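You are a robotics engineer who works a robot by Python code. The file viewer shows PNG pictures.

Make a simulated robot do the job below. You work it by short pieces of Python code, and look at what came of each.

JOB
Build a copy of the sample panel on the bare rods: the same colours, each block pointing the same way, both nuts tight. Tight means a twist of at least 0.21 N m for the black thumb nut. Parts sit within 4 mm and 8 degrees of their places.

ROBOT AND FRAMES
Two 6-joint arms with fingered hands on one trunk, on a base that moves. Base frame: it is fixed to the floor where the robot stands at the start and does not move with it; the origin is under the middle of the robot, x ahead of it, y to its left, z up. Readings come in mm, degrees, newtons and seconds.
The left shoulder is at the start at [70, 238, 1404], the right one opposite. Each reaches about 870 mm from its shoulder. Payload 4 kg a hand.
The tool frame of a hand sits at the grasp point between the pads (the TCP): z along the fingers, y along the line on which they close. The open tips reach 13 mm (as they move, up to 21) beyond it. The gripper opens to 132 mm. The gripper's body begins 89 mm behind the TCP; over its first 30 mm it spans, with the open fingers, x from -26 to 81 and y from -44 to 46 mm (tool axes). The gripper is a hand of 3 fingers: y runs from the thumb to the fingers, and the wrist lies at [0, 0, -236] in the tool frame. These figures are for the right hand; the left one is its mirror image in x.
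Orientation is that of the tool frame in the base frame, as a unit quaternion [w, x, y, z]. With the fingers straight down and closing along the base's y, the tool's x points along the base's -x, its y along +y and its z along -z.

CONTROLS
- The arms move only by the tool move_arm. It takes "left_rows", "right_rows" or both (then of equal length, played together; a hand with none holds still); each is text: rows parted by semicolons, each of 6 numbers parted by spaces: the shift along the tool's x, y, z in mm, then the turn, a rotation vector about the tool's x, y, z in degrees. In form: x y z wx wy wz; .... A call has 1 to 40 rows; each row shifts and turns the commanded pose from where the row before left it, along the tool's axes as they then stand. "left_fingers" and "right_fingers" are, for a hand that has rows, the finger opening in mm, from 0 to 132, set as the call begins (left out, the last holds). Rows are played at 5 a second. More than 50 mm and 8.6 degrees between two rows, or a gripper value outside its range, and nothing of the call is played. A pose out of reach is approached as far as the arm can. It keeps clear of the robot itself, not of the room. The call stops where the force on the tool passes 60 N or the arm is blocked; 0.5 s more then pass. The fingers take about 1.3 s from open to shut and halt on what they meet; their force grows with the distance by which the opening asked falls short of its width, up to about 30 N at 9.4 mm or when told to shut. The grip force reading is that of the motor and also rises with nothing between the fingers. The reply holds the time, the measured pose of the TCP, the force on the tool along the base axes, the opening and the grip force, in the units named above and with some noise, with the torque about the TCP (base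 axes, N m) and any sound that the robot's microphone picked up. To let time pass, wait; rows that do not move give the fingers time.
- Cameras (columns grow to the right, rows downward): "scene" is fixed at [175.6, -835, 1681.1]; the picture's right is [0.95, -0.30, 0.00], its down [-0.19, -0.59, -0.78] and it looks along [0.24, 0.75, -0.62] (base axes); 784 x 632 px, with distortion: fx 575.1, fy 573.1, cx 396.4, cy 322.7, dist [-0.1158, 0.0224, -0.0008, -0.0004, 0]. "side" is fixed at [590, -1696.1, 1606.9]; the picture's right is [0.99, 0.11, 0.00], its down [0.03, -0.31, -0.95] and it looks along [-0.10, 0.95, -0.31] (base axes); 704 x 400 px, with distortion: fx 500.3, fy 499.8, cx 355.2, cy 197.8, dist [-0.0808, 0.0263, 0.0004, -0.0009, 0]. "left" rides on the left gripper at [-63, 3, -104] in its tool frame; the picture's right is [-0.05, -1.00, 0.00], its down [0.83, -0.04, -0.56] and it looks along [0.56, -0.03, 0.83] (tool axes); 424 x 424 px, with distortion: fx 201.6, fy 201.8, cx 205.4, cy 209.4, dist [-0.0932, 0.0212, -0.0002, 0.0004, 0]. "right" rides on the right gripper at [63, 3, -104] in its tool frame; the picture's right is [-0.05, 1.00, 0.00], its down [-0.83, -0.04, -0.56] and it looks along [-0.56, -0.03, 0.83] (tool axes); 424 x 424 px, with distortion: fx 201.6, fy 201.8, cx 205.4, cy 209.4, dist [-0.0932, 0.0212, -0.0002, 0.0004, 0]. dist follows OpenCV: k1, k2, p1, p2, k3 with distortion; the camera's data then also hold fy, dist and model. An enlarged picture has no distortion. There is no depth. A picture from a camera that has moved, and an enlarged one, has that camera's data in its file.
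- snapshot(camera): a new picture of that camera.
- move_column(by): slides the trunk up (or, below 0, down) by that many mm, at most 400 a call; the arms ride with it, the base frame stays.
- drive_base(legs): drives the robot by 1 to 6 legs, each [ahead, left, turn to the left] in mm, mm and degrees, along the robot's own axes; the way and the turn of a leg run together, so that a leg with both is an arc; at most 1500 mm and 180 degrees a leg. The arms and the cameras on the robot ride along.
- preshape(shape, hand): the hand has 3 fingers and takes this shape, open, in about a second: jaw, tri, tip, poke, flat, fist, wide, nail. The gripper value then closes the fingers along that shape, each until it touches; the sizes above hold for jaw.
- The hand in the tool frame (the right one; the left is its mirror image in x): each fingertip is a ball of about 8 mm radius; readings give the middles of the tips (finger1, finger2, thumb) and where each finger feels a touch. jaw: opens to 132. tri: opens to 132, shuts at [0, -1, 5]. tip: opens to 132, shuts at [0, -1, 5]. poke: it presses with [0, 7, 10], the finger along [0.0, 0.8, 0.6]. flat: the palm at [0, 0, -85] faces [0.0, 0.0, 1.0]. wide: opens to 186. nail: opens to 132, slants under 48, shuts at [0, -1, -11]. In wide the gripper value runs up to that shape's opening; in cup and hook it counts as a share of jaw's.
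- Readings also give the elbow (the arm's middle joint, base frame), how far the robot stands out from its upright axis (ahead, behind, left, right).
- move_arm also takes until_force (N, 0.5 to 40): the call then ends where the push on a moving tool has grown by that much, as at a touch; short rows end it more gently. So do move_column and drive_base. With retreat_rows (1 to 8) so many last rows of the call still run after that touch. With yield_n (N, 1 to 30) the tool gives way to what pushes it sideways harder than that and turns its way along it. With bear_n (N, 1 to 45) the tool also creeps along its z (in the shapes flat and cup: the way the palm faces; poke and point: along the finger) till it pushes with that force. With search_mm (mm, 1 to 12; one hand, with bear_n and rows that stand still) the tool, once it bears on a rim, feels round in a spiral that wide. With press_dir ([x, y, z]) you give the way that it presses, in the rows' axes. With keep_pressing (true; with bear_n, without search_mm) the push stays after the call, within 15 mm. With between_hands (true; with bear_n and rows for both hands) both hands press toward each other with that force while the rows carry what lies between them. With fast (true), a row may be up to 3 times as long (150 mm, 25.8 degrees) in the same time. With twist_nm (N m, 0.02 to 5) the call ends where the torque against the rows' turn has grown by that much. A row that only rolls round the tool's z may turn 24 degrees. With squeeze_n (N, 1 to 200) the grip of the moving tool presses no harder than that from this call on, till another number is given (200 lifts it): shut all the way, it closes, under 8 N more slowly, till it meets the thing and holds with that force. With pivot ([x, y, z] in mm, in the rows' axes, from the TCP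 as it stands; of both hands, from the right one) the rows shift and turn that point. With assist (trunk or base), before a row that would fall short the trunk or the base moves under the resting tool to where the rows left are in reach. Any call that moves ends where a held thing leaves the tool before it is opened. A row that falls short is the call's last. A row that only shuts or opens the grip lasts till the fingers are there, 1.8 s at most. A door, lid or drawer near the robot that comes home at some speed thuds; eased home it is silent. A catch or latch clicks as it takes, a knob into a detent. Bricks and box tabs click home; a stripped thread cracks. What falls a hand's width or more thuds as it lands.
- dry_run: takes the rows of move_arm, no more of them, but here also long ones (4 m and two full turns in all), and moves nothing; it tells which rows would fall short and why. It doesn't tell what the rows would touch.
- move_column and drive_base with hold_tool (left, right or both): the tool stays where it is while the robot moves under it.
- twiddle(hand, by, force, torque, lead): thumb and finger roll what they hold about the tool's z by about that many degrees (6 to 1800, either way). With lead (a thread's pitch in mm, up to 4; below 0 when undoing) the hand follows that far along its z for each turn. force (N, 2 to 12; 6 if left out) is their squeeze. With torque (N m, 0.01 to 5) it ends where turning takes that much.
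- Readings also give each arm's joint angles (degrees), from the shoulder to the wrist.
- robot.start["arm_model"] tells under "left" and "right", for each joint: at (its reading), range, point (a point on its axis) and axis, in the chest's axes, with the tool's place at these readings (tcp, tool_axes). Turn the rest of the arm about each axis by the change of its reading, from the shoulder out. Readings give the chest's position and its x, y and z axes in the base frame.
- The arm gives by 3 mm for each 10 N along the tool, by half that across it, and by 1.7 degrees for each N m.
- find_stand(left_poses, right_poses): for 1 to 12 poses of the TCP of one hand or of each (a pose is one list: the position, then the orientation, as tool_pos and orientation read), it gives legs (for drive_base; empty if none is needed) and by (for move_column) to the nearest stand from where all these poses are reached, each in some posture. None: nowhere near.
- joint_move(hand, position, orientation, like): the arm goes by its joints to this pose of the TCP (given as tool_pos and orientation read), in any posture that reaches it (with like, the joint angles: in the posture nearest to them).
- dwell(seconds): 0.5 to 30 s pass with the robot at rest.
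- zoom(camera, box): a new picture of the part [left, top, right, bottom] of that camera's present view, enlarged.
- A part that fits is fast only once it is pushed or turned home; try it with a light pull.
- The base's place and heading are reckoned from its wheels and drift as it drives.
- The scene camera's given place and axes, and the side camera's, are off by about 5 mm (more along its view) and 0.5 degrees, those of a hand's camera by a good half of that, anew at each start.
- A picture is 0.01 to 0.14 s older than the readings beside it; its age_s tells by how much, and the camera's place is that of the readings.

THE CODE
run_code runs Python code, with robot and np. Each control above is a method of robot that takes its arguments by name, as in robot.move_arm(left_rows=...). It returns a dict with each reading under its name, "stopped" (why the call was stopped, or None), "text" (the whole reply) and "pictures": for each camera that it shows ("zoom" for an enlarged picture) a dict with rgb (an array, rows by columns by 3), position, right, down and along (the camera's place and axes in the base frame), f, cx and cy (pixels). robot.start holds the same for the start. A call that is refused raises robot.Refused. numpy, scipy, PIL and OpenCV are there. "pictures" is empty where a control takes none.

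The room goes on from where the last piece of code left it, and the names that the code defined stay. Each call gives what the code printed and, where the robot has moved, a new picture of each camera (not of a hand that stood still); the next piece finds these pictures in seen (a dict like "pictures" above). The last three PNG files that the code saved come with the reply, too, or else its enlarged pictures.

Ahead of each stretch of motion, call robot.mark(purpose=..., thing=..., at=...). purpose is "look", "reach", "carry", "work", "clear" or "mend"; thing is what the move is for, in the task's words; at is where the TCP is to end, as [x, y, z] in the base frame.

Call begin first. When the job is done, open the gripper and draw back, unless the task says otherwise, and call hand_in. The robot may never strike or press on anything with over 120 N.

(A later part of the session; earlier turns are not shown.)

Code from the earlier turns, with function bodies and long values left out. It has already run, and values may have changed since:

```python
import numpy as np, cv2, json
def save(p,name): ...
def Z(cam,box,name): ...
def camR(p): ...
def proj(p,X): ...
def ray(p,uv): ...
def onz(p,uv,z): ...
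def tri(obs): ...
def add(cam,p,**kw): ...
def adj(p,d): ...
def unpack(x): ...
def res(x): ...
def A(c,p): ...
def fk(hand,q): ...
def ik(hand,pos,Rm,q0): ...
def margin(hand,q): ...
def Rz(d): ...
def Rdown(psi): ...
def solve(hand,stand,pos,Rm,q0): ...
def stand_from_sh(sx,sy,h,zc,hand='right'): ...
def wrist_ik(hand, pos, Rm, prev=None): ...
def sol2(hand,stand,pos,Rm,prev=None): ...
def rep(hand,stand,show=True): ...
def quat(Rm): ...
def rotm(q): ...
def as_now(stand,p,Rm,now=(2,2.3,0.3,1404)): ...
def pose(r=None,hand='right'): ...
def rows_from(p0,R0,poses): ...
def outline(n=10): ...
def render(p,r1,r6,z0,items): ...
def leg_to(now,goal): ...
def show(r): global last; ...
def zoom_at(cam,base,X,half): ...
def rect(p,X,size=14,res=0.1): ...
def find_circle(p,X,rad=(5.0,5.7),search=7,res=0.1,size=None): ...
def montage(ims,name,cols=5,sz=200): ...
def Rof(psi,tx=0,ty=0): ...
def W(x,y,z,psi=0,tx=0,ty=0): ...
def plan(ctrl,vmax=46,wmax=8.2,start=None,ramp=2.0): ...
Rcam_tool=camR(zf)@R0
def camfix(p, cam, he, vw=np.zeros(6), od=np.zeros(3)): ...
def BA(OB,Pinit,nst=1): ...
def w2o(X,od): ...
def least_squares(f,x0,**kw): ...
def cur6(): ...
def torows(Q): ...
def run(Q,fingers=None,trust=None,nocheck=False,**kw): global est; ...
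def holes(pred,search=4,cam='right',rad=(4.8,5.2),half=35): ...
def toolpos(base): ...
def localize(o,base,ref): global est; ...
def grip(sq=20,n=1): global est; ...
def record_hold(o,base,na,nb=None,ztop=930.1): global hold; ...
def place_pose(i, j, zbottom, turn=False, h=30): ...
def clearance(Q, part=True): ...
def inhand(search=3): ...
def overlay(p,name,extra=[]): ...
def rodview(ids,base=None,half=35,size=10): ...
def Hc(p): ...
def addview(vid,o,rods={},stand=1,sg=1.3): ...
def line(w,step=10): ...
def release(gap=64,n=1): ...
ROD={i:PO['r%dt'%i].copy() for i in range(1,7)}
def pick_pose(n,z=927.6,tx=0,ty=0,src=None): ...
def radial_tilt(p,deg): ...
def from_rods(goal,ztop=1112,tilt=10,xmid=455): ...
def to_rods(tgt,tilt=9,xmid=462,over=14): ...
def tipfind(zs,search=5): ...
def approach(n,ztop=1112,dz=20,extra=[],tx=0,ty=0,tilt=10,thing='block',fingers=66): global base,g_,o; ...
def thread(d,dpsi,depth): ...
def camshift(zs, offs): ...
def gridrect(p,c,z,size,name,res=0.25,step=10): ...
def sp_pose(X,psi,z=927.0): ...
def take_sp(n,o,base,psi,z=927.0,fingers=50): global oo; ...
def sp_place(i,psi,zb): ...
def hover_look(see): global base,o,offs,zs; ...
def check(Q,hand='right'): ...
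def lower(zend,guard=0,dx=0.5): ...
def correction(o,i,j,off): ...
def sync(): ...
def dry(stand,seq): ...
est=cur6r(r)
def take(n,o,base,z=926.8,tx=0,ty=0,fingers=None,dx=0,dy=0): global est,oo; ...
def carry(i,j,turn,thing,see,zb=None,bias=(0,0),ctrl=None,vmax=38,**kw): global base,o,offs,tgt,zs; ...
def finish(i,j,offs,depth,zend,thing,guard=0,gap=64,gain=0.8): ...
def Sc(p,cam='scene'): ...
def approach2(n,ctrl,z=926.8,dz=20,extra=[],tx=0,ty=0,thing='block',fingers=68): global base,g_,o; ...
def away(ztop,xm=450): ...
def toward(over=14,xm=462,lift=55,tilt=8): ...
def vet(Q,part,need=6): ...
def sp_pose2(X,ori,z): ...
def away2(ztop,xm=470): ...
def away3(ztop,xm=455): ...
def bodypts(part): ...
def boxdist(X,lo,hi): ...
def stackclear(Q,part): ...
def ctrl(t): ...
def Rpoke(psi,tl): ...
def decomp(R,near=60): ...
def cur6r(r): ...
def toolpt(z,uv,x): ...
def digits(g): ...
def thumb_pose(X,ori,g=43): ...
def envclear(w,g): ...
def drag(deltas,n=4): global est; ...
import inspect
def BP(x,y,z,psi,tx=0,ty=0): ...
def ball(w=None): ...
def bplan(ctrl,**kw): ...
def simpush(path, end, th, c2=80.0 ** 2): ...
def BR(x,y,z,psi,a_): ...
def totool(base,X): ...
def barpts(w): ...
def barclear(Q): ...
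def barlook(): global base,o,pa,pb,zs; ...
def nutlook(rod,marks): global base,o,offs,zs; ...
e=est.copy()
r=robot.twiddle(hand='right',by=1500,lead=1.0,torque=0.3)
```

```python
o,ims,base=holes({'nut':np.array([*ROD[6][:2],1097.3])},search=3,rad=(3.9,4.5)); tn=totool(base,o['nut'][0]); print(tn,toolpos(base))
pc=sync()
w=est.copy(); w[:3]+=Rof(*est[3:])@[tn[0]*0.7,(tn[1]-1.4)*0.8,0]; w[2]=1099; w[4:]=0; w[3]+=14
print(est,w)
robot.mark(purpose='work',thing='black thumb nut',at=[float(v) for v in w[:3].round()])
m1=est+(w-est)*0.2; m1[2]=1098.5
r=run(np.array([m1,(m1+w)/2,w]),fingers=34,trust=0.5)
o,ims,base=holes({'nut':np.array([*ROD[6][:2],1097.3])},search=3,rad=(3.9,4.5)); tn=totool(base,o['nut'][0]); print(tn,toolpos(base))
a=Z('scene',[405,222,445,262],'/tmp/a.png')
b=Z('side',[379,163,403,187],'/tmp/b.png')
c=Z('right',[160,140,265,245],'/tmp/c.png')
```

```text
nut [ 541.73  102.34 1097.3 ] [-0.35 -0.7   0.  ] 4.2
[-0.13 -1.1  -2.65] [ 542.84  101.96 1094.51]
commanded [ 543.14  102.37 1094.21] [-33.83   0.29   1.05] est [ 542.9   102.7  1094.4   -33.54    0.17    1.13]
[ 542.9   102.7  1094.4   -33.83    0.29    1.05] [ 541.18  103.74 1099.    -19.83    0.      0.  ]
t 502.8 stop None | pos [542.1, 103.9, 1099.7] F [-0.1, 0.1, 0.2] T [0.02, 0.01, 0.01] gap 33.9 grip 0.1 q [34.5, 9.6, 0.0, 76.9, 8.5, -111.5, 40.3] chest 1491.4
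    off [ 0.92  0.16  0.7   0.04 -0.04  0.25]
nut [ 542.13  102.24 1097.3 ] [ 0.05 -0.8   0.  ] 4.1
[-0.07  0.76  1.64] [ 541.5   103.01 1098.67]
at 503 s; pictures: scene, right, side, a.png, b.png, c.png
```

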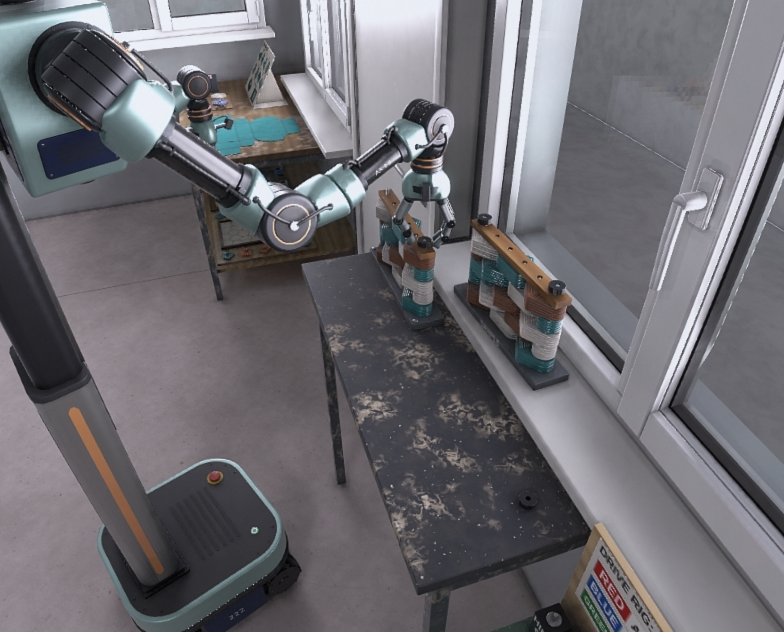

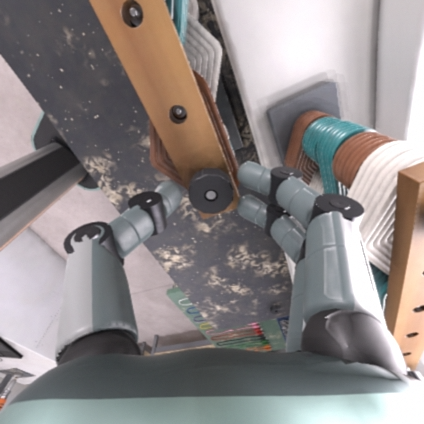

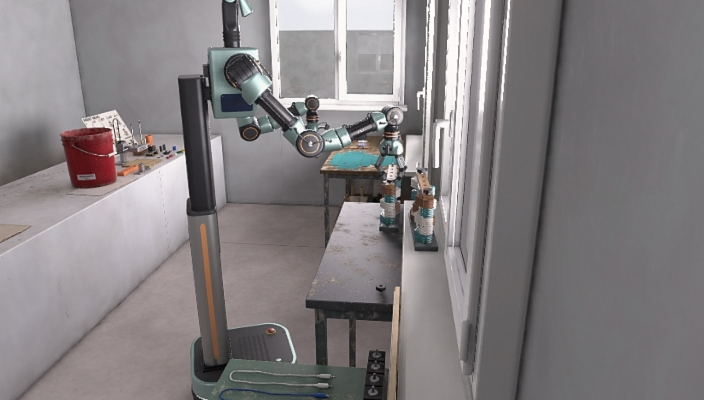

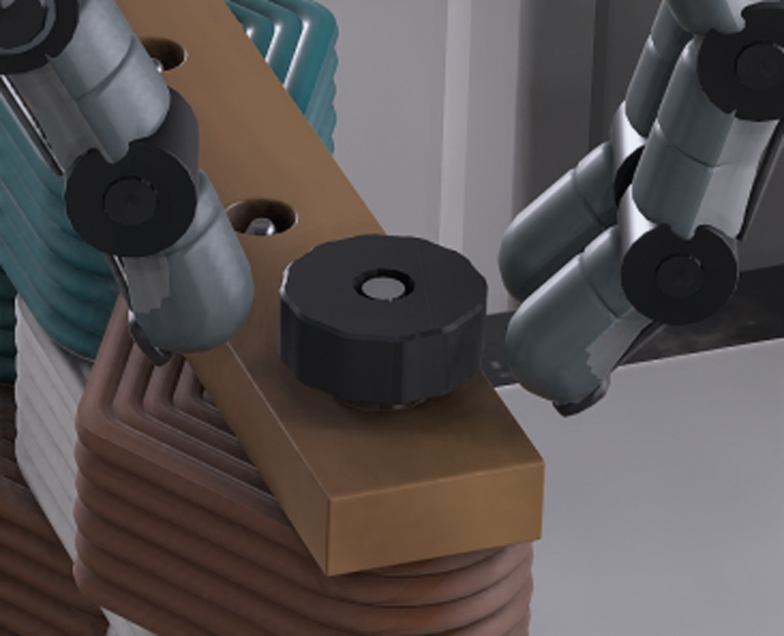

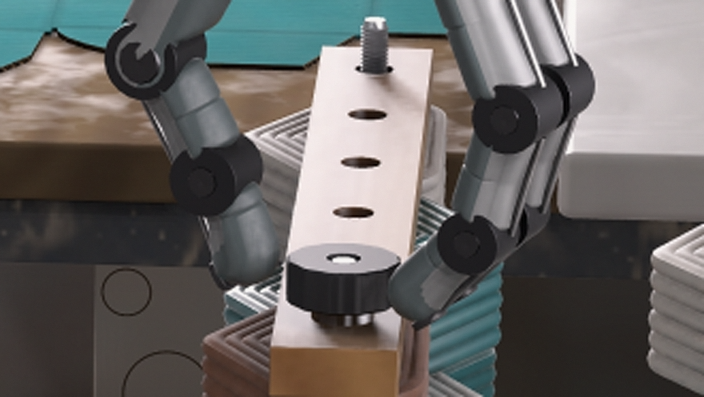

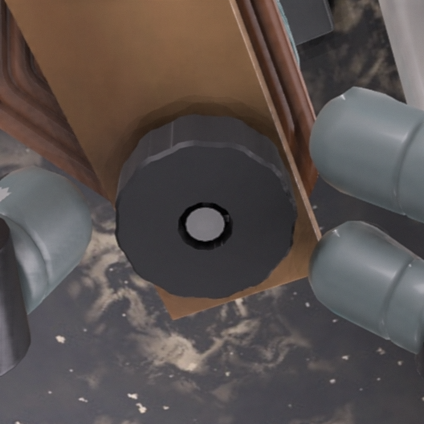

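```python
r=grip(25); T0=r['right_torque']
a0=Z('scene',[405,222,445,262],'/tmp/a.png')
r=robot.move_arm(right_rows='; '.join(['0 0 0 0 0 1.5']*30),twist_nm=0.26,pivot=[0,1,0]); show(r)
print([l for l in r['text'].split('\n') if not l.startswith(('left','chest','robot','stands','trunk'))])
est[:]=cur6r(r); print(est)
a1=Z('scene',[405,222,445,262],'/tmp/b.png')
```

```text
t 504.0 stop None | pos [540.5, 103.9, 1097.7] F [-0.5, 0.4, 0.1] T [0.0, 0.0, -0.11] gap 20.2 grip 25.3 q [34.4, 9.5, 0.0, 76.9, 8.5, -111.5, 40.5] chest 1491.3
    right_touch [[8.5, 12.9, 4.9], [-9.6, 14.3, 5.3], [-2.1, -13.4, 4.0]]
[[12.7, 17.2, 5.4], [-11.9, 17.3, 5.1], [-0.1, -18.5, 4.0]]
t 509.9 stop stopped in row 19 (right hand): the torque grew by the amount asked; the commanded pose is now the measured one | pos [541.9, 104.5, 1098.4] F [1.3, 1.4, 0.5] T [0.0, -0.03, 0.21] gap 20.3 grip 24.5 q [34.7, 9.3, 0.0, 76.5, 8.1, -111.4, 66.1] chest 1491.4
    right_touch [[9.4, 10.5, 3.5], [-8.5, 12.5, 5.3], [-0.4, -12.0, 4.5]]
['time: 509.9', 'right_tool_pos: [541.9, 104.5, 1098.4]', 'right_orientation: [0.001, 0.926, 0.377, -0.002]', 'right_ft_force: [1.3, 1.4, 0.5]', 'right_torque: [0.0, -0.03, 0.21]', 'right_finger_gap: 20.3', 'right_grip_force: 24.5', 'right_shape: tip', 'right_fingertips: [[12.2, 15.8, 3.8], [-11.9, 17.3, 5.1], [0.3, -18.3, 4.3]]', 'right_touch: [[9.4, 10.5, 3.5], [-8.5, 12.5, 5.3], [-0.4, -12.0, 4.5]]', 'right_joint angles: [34.7, 9.3, 0.0, 76.5, 8.1, -111.4, 66.1]', 'right_elbow: [251.3, 1.0, 1251.2]', "right joints allow a turn about the tool's z of: [100.0, -230.0]", 'stopped in row 19 (right hand): the torque grew by the amount asked; the commanded pose is now the measured one']
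[ 541.9   104.5  1098.4   -45.69   -0.19    0.17]
at 510 s; pictures: scene, right, side, a.png, b.png
```

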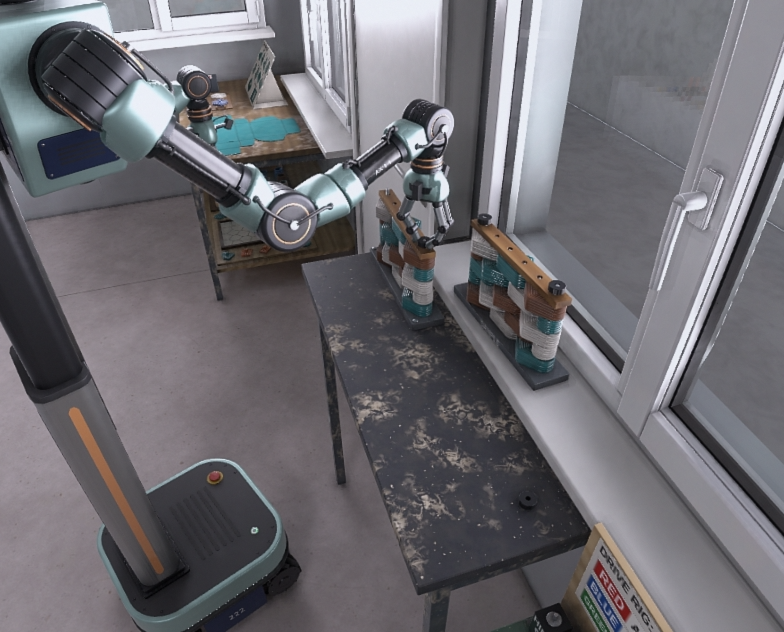

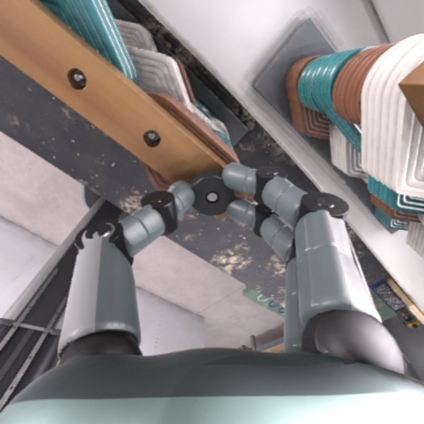

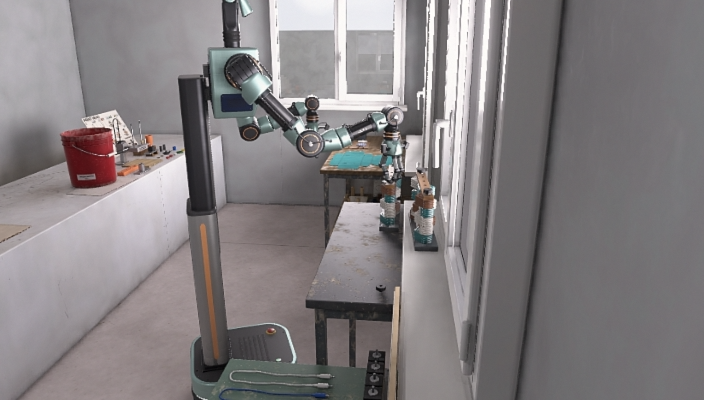

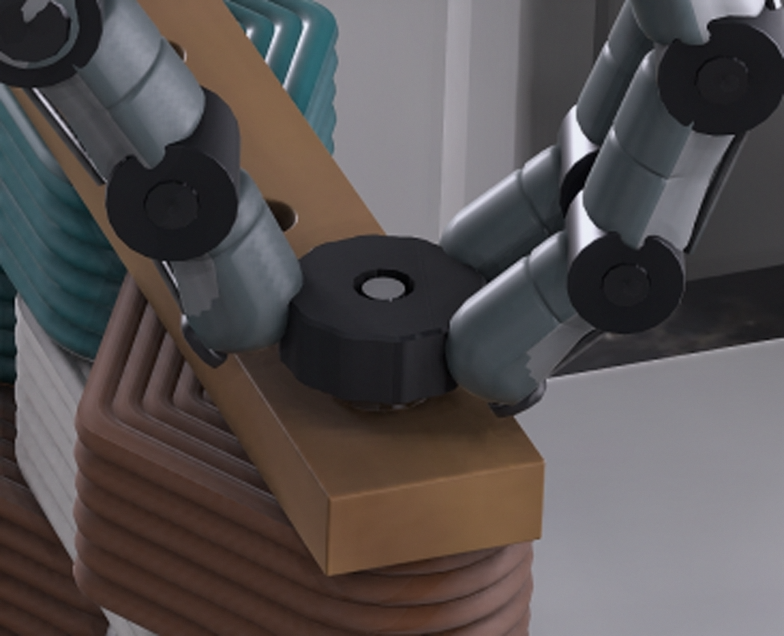

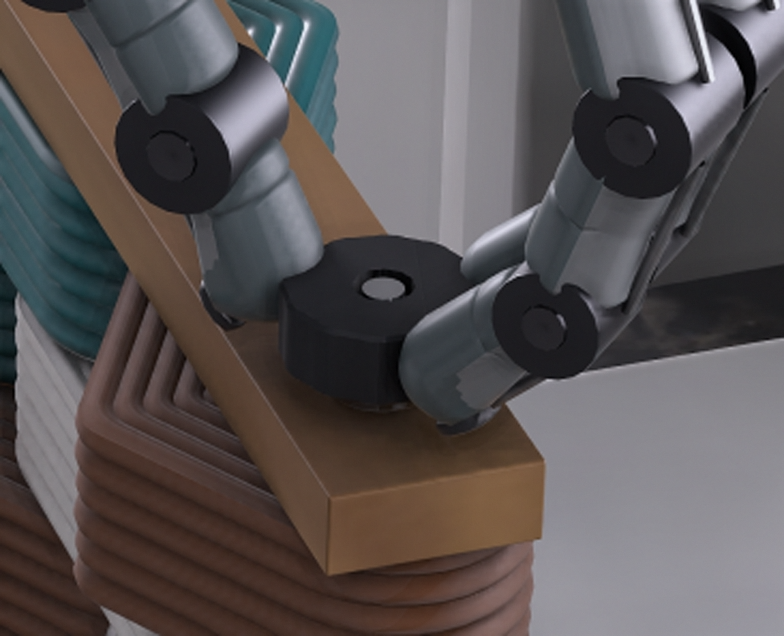

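```python
r=robot.move_arm(right_rows='; '.join(['0 0 0 0 0 1.2']*16),twist_nm=0.10,pivot=[0,1,0]); show(r)
print([l for l in r['text'].split('\n') if not l.startswith(('left','chest','robot','stands','trunk','right'))])
est[:]=cur6r(r); print(est)
a1=Z('scene',[405,222,445,262],'/tmp/b.png')
c=Z('right',[160,140,265,245],'/tmp/c.png')
```

```text
t 514.6 stop stopped in row 12 (right hand): the torque grew by the amount asked; the commanded pose is now the measured one | pos [542.3, 104.9, 1098.6] F [-0.4, 1.4, -0.2] T [-0.03, 0.01, 0.22] gap 20.4 grip 24.8 q [34.9, 9.5, 0.0, 76.0, 8.4, -111.2, 78.9] chest 1493.2
    right_touch [[8.0, 11.1, 4.5], [-9.0, 12.6, 5.1], [0.1, -12.7, 3.9]]
['time: 514.6', 'stopped in row 12 (right hand): the torque grew by the amount asked; the commanded pose is now the measured one']
[ 542.3   104.9  1098.6   -58.42    0.05    0.25]
at 515 s; pictures: scene, right, side, b.png, c.png
```

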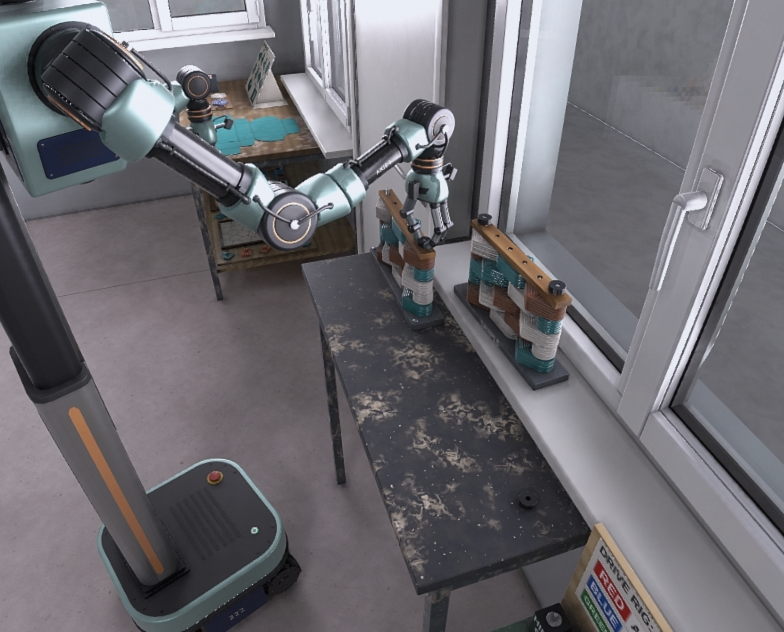

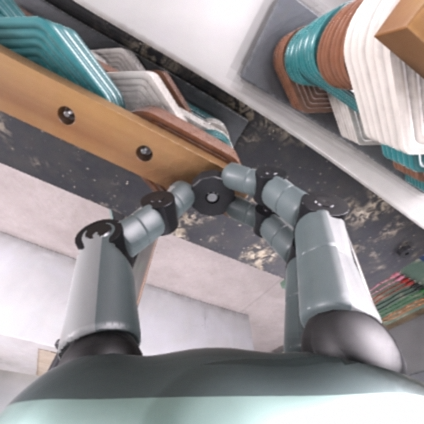

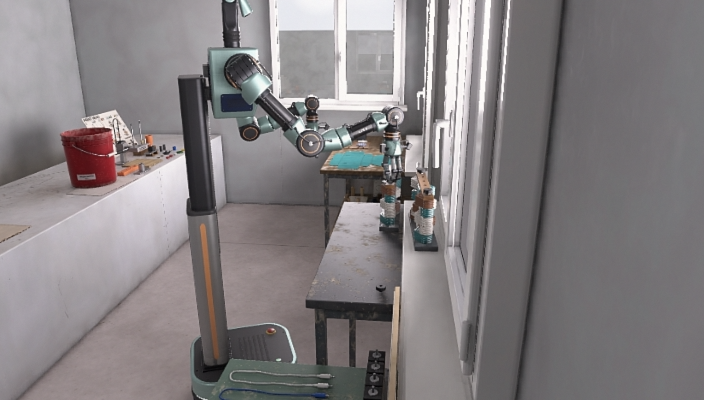

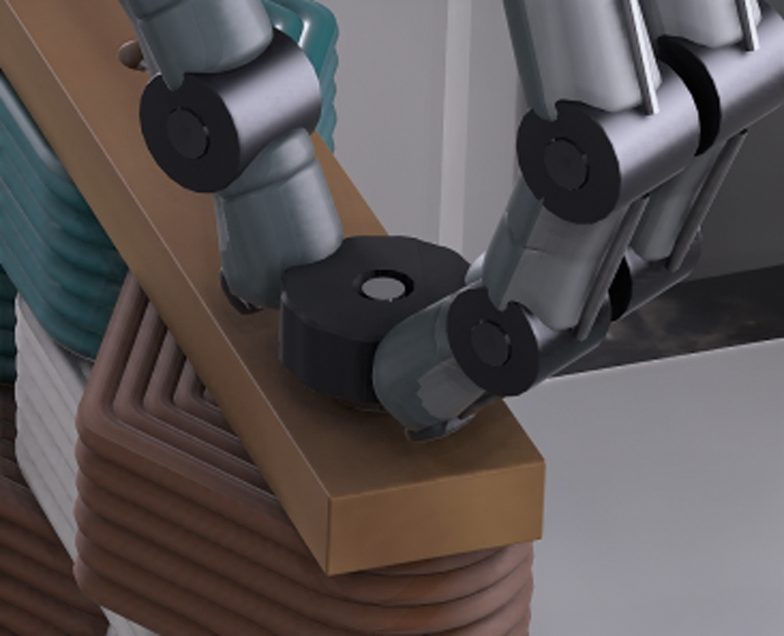

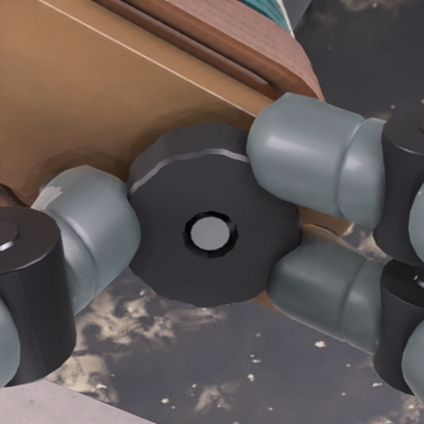

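```python
r=robot.move_arm(right_rows='; '.join(['0 0 0 0 0 1.7']*3),pivot=[0,1,0]); show(r)
print([l for l in r['text'].split('\n') if not l.startswith(('left','chest','robot','stands','trunk','right'))])
est[:]=cur6r(r); print(est)
a1=Z('scene',[405,222,445,262],'/tmp/b.png')
c=Z('right',[160,140,265,245],'/tmp/c.png')
```

```text
t 515.5 stop None | pos [542.3, 104.9, 1098.5] F [1.8, 0.4, 0.5] T [0.02, -0.03, 0.29] gap 20.4 grip 25.0 q [34.8, 9.5, 0.0, 76.2, 8.5, -111.3, 83.8] chest 1491.7
    right_touch [[7.8, 10.2, 4.1], [-8.9, 12.8, 5.8], [-0.2, -11.5, 4.0]]
['time: 515.5']
[ 542.3   104.9  1098.5   -63.29    0.03    0.36]
at 516 s; pictures: scene, right, side, b.png, c.png
```

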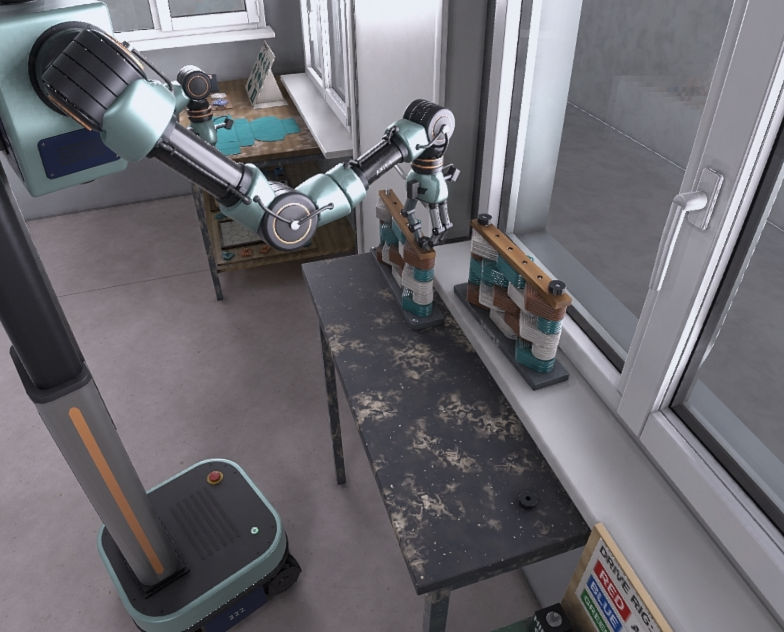

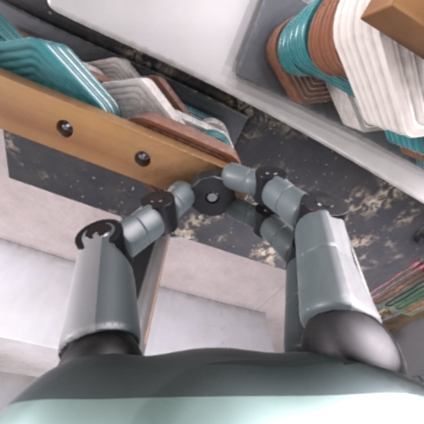

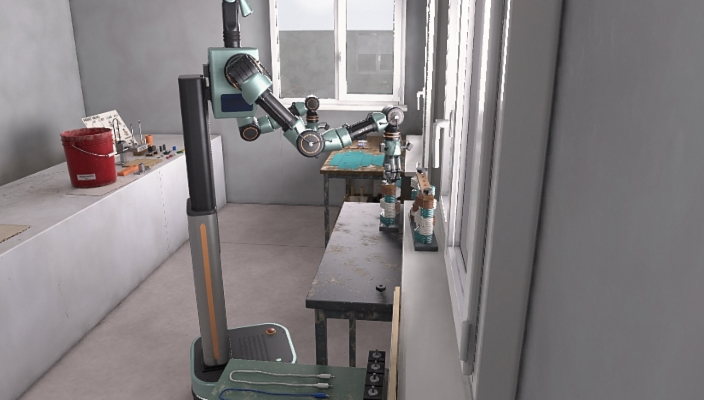

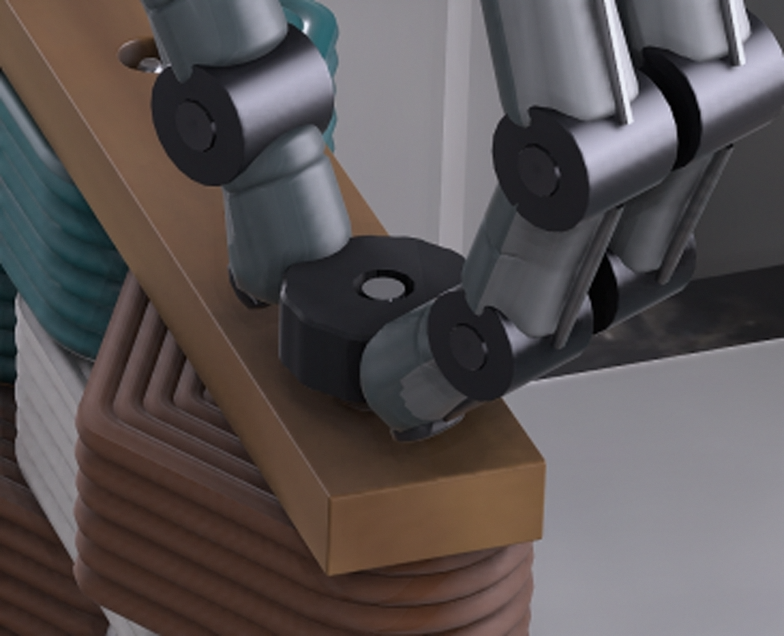

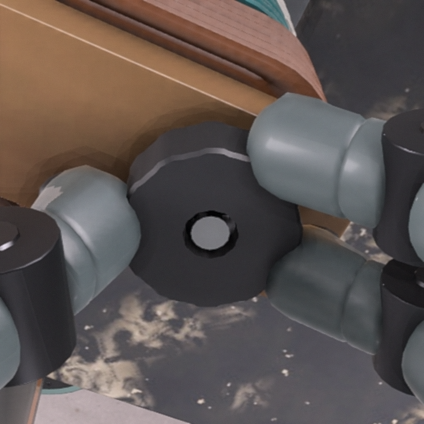

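```python
r=robot.move_arm(right_rows='; '.join(['0 0 0 0 0 1.75']*4),pivot=[0,1,0]); show(r)
print([l for l in r['text'].split('\n') if not l.startswith(('left','chest','robot','stands','trunk','right'))])
est[:]=cur6r(r); print(est)
c=Z('right',[160,140,265,245],'/tmp/c.png')
```

```text
t 516.6 stop None | pos [542.7, 105.0, 1098.5] F [0.9, 0.8, 1.5] T [-0.01, 0.02, 0.31] gap 20.5 grip 24.6 q [35.0, 9.4, 0.0, 75.8, 8.4, -111.3, 90.6] chest 1491.7
    right_touch [[7.6, 11.0, 4.1], [-9.5, 13.3, 4.6], [0.3, -11.2, 4.1]]
['time: 516.6']
[ 542.7   105.   1098.5   -70.19    0.03    0.47]
at 517 s; pictures: scene, right, side, c.png
```

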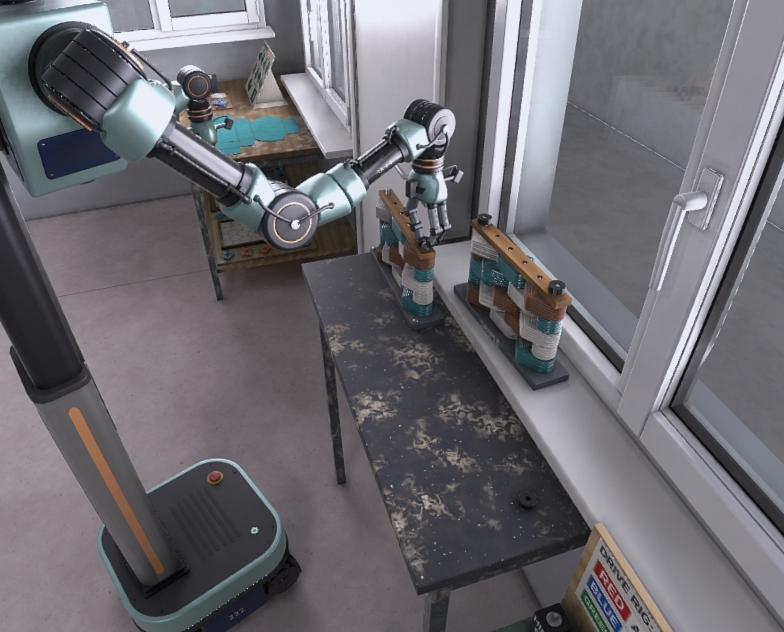

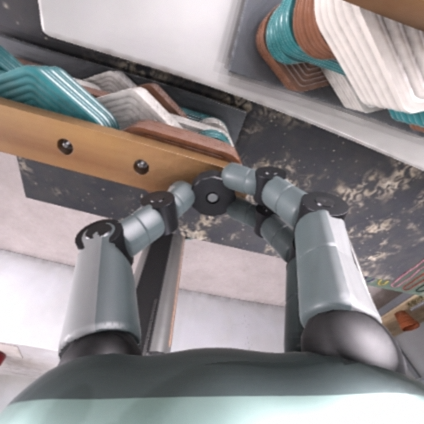

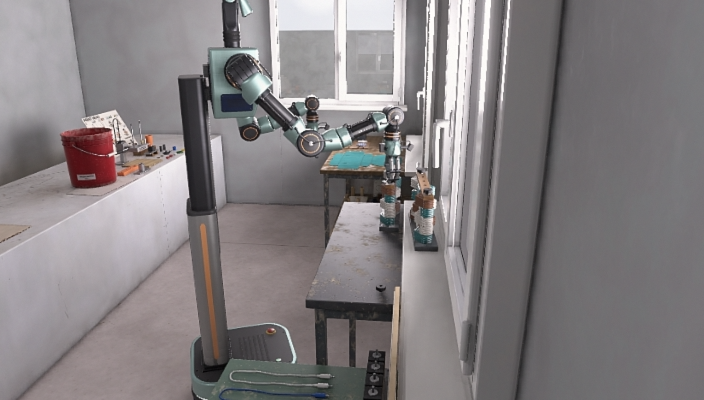

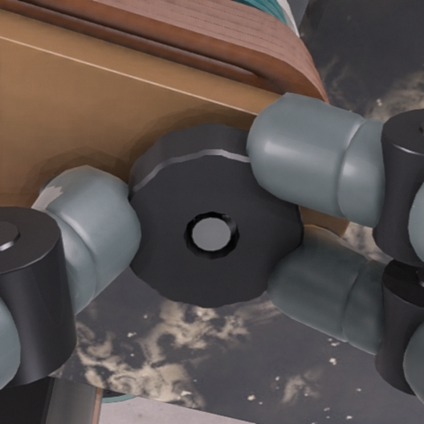

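```python
robot.mark(purpose='clear',thing='black thumb nut',at=[545,100,1117])
r=release(42); est[:]=0.5*(est+cur6r(r))
w=est.copy(); w[2]=1116.5; w[0]+=1.5; w[4:]=[0,-3]
Q0=np.array([est+(w-est)*0.4,w])
Q=np.r_[Q0,plan([W(547,60,1120,-68,0,-5),W(538,-100,1122,-64,0,-3),W(530,-280,1126,-60,0,0),W(535.6,-400.2,1126,-60,0,0)],start=w,vmax=46,ramp=2.5)]
ck=check(Q); print(ck); assert min(ck)[0]>=1
robot.mark(purpose='reach',thing='black thumb nut',at=[536,-400,916])
r=run(Q)
r=robot.move_column(by=-188); show(r); est[2]-=188
o,ims,base=holes({'N2':np.array([536,-400.5,916.4])},search=3,rad=(3.9,4.5)); tn=totool(base,o['N2'][0]); print(tn); montage(ims,'/tmp/m.png')
a=Z('scene',[405,222,445,262],'/tmp/a.png')
```

```text
t 517.7 stop None | pos [542.8, 104.7, 1098.2] F [0.1, 0.1, 0.0] T [0.01, 0.02, 0.0] gap 41.6 grip 0.1 q [35.1, 9.5, 0.0, 75.7, 8.5, -111.2, 91.1] chest 1491.6
[]
[(4, 6, 0), (3, 6, 0), (3, 6, 0), (3, 6, 0), (3, 6, 0), (5, 6, 0), (7, 6, 0), (10, 6, 0), (14, 6, 0), (17, 6, 0), (21, 6, 0), (23, 6, 0), (24, 6, 0), (24, 6, 0), (25, 6, 0), (26, 6, 0)]
t 522.1 stop None | pos [533.0, -400.7, 1124.9] F [0.5, 0.6, -0.4] T [-0.01, -0.05, -0.01] gap 41.6 grip 0.0 q [31.8, 63.2, 0.0, 35.7, 49.8, -89.3, 36.9] chest 1492.3
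    off [-2.6  -0.5  -1.1  -0.57  0.26 -0.53]
t 525.0 stop None | pos [533.0, -402.2, 939.2] F [-0.3, 1.0, -0.9] T [0.04, 0.0, 0.02] gap 41.6 grip 0.2 q [32.4, 63.1, 0.0, 35.1, 49.3, -89.5, 36.2] chest 1303.8
N2 [ 535.55 -401.9   916.4 ] [-0.45 -1.4   0.  ] 4.25
[ 3.45  2.14 21.77]
at 525 s; pictures: scene, right, left, side, m.png, a.png
```

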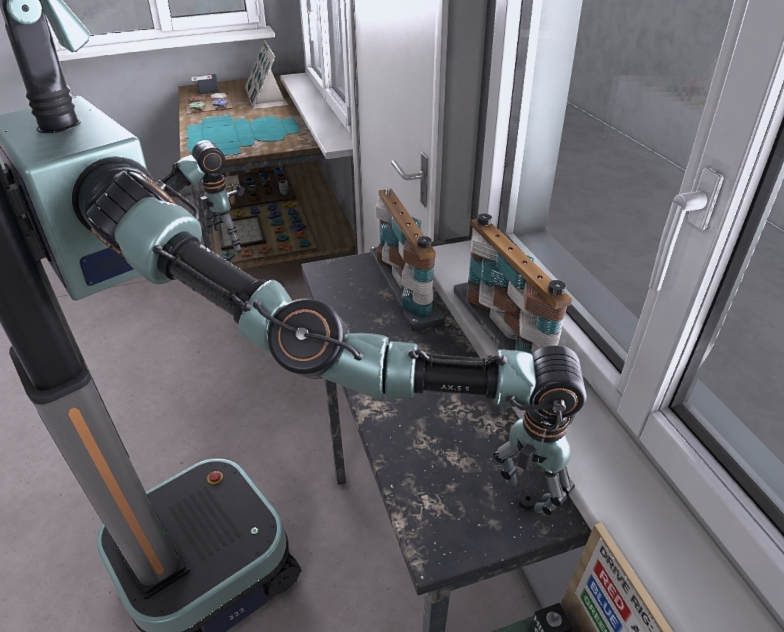

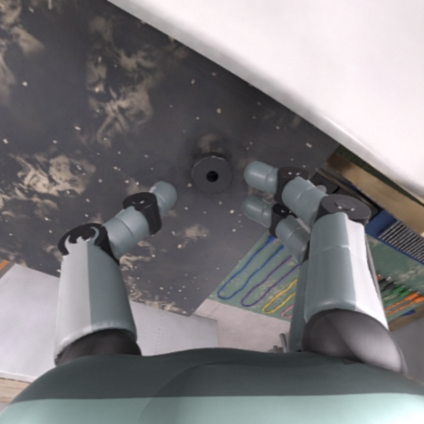

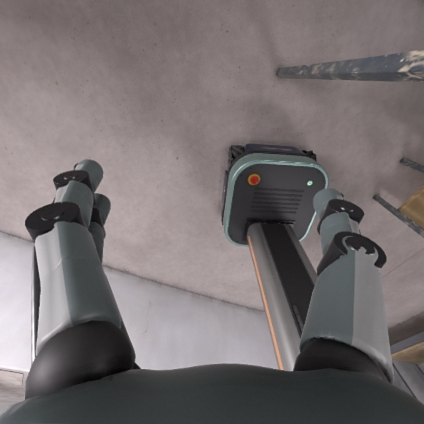

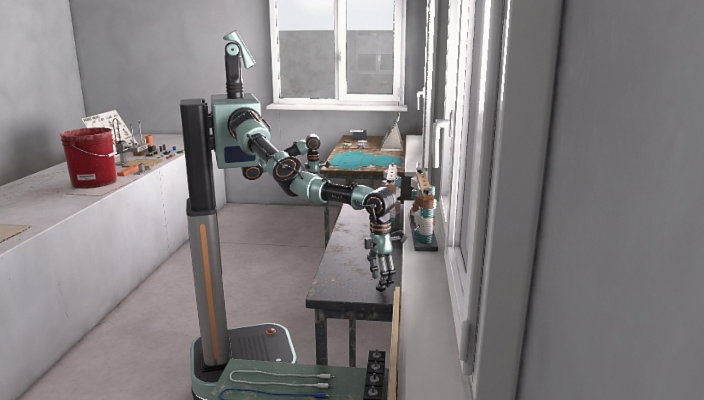

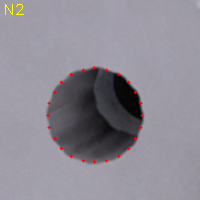

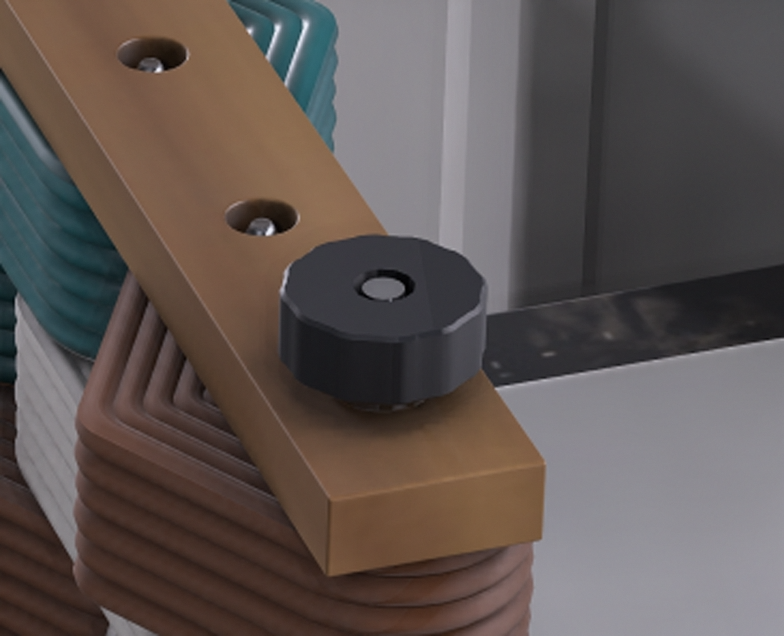

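```python
pc=sync()
Rp=camR(base).T@Rcam_tool; t_=np.array(base['position'])-Rp@[63,3,-104]; d=o['N2'][0]-t_-Rof(-60)@[0.3,1.3,0]; print(d)
w=est.copy(); w[:2]+=0.9*d[:2]; w[2]=916.3; w[3:]=[-60,0,0]
Q=np.array([est+(w-est)*t for t in (0.25,0.6,0.88,1)]); Q[0,:2]=est[:2]+(w-est)[:2]*0.5; Q[1:,:2]=w[:2]; print(check(Q))
r=run(Q,trust=0.5)
o,ims,base=holes({'N2':np.array([536,-401.5,916.4])},search=4,rad=(3.9,4.5)); tn=totool(base,o['N2'][0]); print(tn)
assert abs(tn[0])<2.5 and abs(tn[1]-1.3)<2.5
r=grip(12)
o,ims,base=holes({'N2':np.array([536,-401.5,916.4])},search=4,rad=(3.9,4.5)); nut=totool(base,o['N2'][0]); print(nut,toolpos(base))
c=Z('right',[150,130,270,250],'/tmp/c.png')
```

```text
commanded [ 532.64 -401.84  937.84] [-60.32   0.18  -0.25] est [ 534.3  -400.45  937.45  -60.28    0.13   -0.26]
[  3.19   0.93 -21.77]
[(26, 6, 0), (26, 4, 0), (25, 4, 0), (24, 4, 0)]
t 526.3 stop None | pos [535.8, -401.7, 916.3] F [0.4, 0.6, 0.4] T [0.02, 0.0, 0.04] gap 41.6 grip 0.0 q [37.4, 60.1, 0.0, 28.5, 43.6, -86.6, 33.2] chest 1303.8
    off [-1.37 -2.09  0.   -0.09  0.    0.  ]
N2 [ 534.5 -401.1  916.4] [-1.5  0.4  0. ] 4.3
[-0.56  1.56  1.23]
t 527.6 stop None | pos [535.9, -401.9, 916.2] F [-0.7, -0.6, 0.1] T [0.02, -0.02, -0.02] gap 20.7 grip 8.2 q [37.4, 60.1, 0.0, 28.5, 43.6, -86.6, 33.2] chest 1303.8
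    right_touch [[9.0, 12.5, 5.0], [-6.9, 14.6, 5.1], [-1.2, -11.9, 3.9]]
[[12.2, 18.0, 4.9], [-12.6, 18.8, 5.4], [-0.4, -19.5, 3.6]]
N2 [ 534.35 -401.75  916.4 ] [-1.65 -0.25  0.  ] 4.3
[-0.9   1.83  1.14] [ 534.62 -399.66  917.3 ]
at 528 s; pictures: scene, right, side, c.png
```

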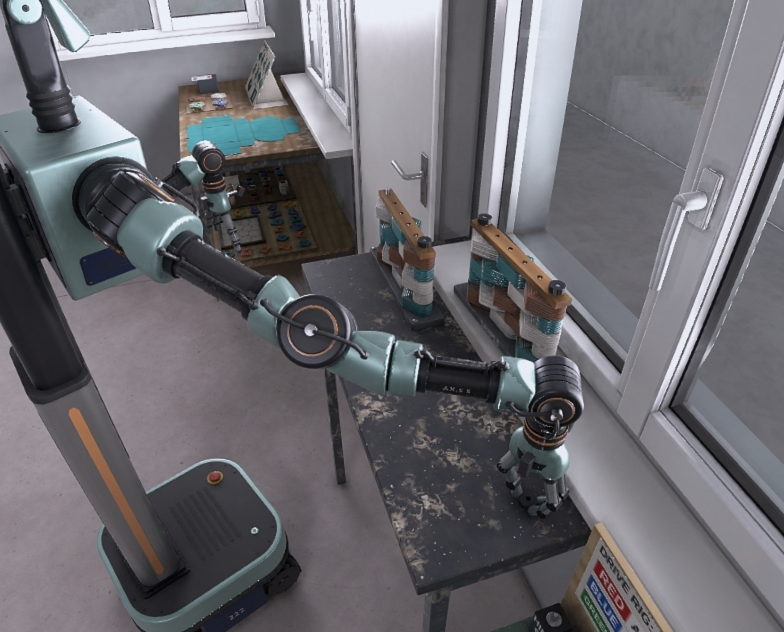

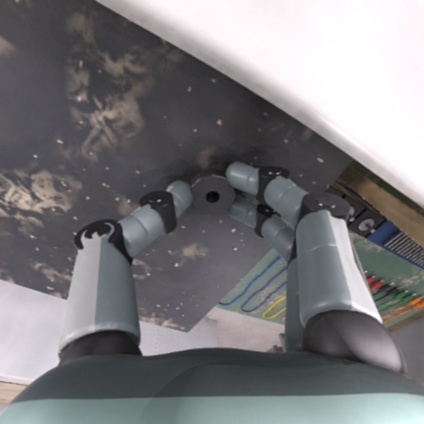

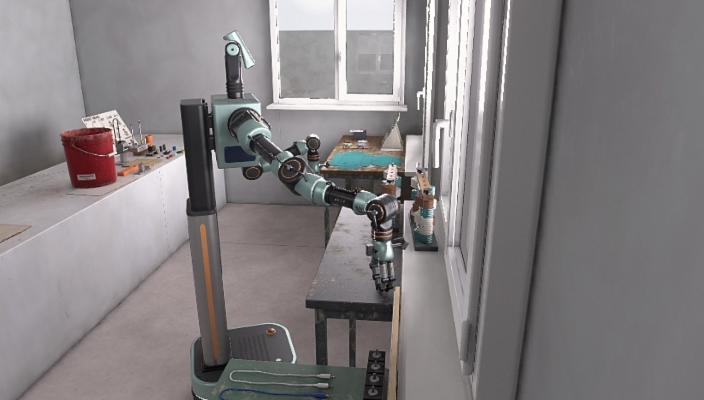

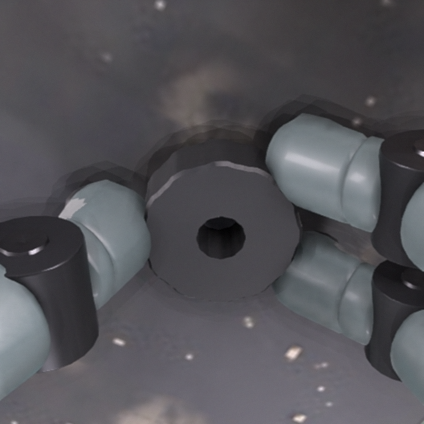

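```python
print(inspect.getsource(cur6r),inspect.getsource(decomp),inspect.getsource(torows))
nut=np.array([-0.5,1.83,0.5])
robot.mark(purpose='carry',thing='black thumb nut',at=[544,353,1103])
r=robot.move_column(by=188); show(r); est[2]+=188; print(r['trunk travel left (down, up)'])
Q=plan([W(530,-300,1122,-28,0,-1),W(542,-80,1126,42,0,-5),W(549,110,1123,102,0,-6),W(546,250,1140,147,0,-3),W(543.9,352.5,1168,180,0,0)],vmax=46,wmax=8.3,ramp=2)
for q,k in zip(Q,check(Q)): print(q.round(1),k)
print(robot.dry_run(right_rows=torows(Q))['text'][:600])
```

```text
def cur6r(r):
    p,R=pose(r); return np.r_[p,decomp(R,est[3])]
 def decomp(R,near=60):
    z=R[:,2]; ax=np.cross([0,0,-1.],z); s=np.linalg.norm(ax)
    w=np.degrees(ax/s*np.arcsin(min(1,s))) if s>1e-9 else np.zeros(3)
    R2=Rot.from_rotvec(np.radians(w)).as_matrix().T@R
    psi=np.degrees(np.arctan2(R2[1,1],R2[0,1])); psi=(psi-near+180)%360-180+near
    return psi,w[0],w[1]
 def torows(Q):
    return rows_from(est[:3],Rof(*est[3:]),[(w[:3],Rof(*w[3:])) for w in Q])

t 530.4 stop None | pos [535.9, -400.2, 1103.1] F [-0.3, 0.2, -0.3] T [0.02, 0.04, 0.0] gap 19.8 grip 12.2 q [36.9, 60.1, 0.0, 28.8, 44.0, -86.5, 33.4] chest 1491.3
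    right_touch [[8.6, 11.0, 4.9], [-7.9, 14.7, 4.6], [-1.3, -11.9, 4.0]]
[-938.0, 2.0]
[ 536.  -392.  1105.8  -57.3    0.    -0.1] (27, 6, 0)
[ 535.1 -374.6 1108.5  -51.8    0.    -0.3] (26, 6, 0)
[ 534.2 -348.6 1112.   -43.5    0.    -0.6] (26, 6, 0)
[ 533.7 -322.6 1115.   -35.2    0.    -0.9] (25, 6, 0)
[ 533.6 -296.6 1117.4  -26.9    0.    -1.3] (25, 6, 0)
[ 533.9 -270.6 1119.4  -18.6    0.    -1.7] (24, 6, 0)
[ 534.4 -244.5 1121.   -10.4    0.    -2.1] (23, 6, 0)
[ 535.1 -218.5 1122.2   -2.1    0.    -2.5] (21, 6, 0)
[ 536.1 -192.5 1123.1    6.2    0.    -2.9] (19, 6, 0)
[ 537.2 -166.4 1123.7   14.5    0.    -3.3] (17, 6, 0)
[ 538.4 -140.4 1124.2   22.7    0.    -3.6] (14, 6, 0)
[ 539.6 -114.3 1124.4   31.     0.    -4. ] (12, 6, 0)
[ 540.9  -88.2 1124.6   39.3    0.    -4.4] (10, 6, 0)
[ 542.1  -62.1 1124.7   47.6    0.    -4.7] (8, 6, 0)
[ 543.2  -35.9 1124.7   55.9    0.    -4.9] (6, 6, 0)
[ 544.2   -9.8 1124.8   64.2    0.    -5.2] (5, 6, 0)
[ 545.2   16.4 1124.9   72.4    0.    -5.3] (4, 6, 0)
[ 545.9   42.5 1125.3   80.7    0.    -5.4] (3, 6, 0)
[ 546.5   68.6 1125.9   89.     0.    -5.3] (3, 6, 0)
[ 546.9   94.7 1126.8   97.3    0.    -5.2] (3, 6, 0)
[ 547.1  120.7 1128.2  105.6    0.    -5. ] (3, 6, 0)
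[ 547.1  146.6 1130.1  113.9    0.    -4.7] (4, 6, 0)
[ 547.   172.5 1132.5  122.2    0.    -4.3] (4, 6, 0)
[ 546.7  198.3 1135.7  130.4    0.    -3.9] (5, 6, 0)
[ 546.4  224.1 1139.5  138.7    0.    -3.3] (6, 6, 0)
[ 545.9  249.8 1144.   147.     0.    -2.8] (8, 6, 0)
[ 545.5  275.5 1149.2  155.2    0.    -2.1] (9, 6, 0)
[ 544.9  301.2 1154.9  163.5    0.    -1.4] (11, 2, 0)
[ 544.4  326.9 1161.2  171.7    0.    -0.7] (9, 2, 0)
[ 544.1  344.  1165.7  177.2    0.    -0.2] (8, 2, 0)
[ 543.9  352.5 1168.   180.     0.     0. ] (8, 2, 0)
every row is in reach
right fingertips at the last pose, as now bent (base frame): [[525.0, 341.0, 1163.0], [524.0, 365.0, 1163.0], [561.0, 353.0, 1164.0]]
at 530 s; pictures: scene, right, left, side
```

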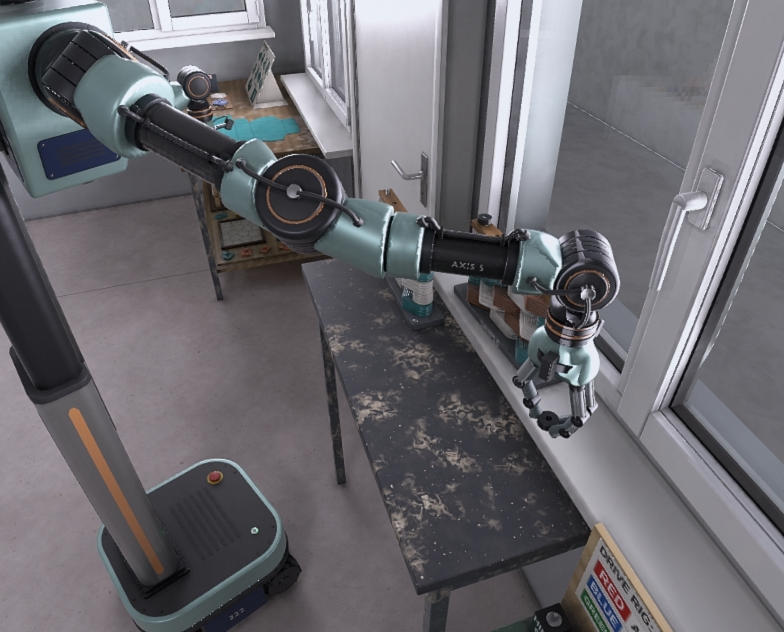

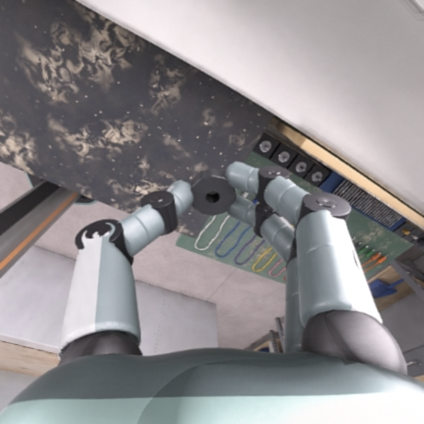

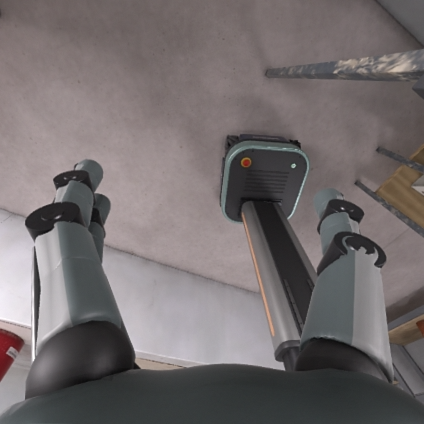

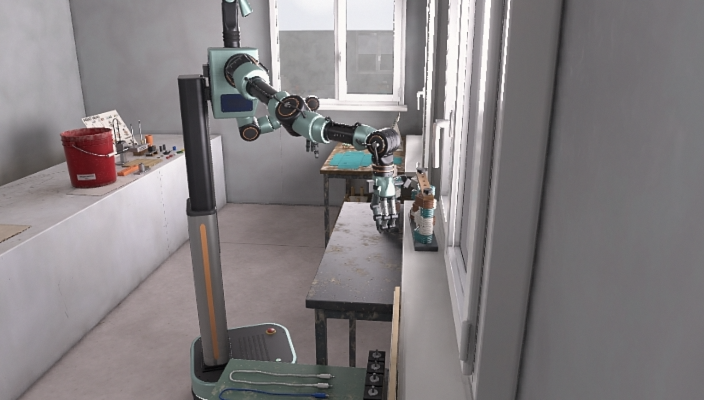

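```python
r=run(Q)
r=robot.move_column(by=-float(round(est[2]-1117.5))); show(r); est[2]=0.5*(1117.5+r['right_tool_pos'][2])
pc=sync()
nutlook(1,[2])
```

```text
t 537.3 stop None | pos [542.6, 358.3, 1168.9] F [0.7, 0.3, 0.7] T [0.01, -0.01, 0.0] gap 19.5 grip 11.8 q [68.6, -15.4, 0.0, 26.2, -5.6, -95.2, -143.5] chest 1492.5
    right_touch [[8.2, 11.7, 4.5], [-7.4, 13.9, 5.1], [-0.3, -12.3, 4.3]]
    off [  -1.3     5.8     0.9  -359.84    0.08   -0.24]
t 538.5 stop None | pos [542.6, 357.7, 1117.7] F [1.3, 0.2, -0.3] T [0.0, 0.0, -0.01] gap 19.5 grip 11.9 q [69.1, -15.3, 0.0, 25.3, -5.5, -94.9, -143.3] chest 1440.7
    right_touch [[9.1, 12.0, 5.3], [-8.3, 14.5, 5.2], [-1.2, -12.2, 3.6]]
commanded [ 542.    354.41 1118.36] [180.08  -0.02   0.02] est [ 542.6   358.3  1117.6  -179.84    0.08   -0.24]
nut [ 539.99  359.52 1118.22] [-0.05  0.3   0.  ] 4.25
rod 2 [-0.95  0.85] 1.55
in hand [-0.8   1.88  0.5 ] nut - rod [-2.09  6.51 22.  ] tool [ 541.68  358.67 1118.68] [ 542.6   358.3  1117.6   180.08   -0.02    0.02]
scene rod z-8 [[392.91 394.28]] tip [[392.38 348.54]] nut top [[390.92 222.53]]
side rod z-8 [[350.25 242.5 ]] tip [[350.94 215.06]] nut top [[352.82 140.15]]
at 539 s; pictures: scene, right, left, side, m.png, a.png, b.png
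```

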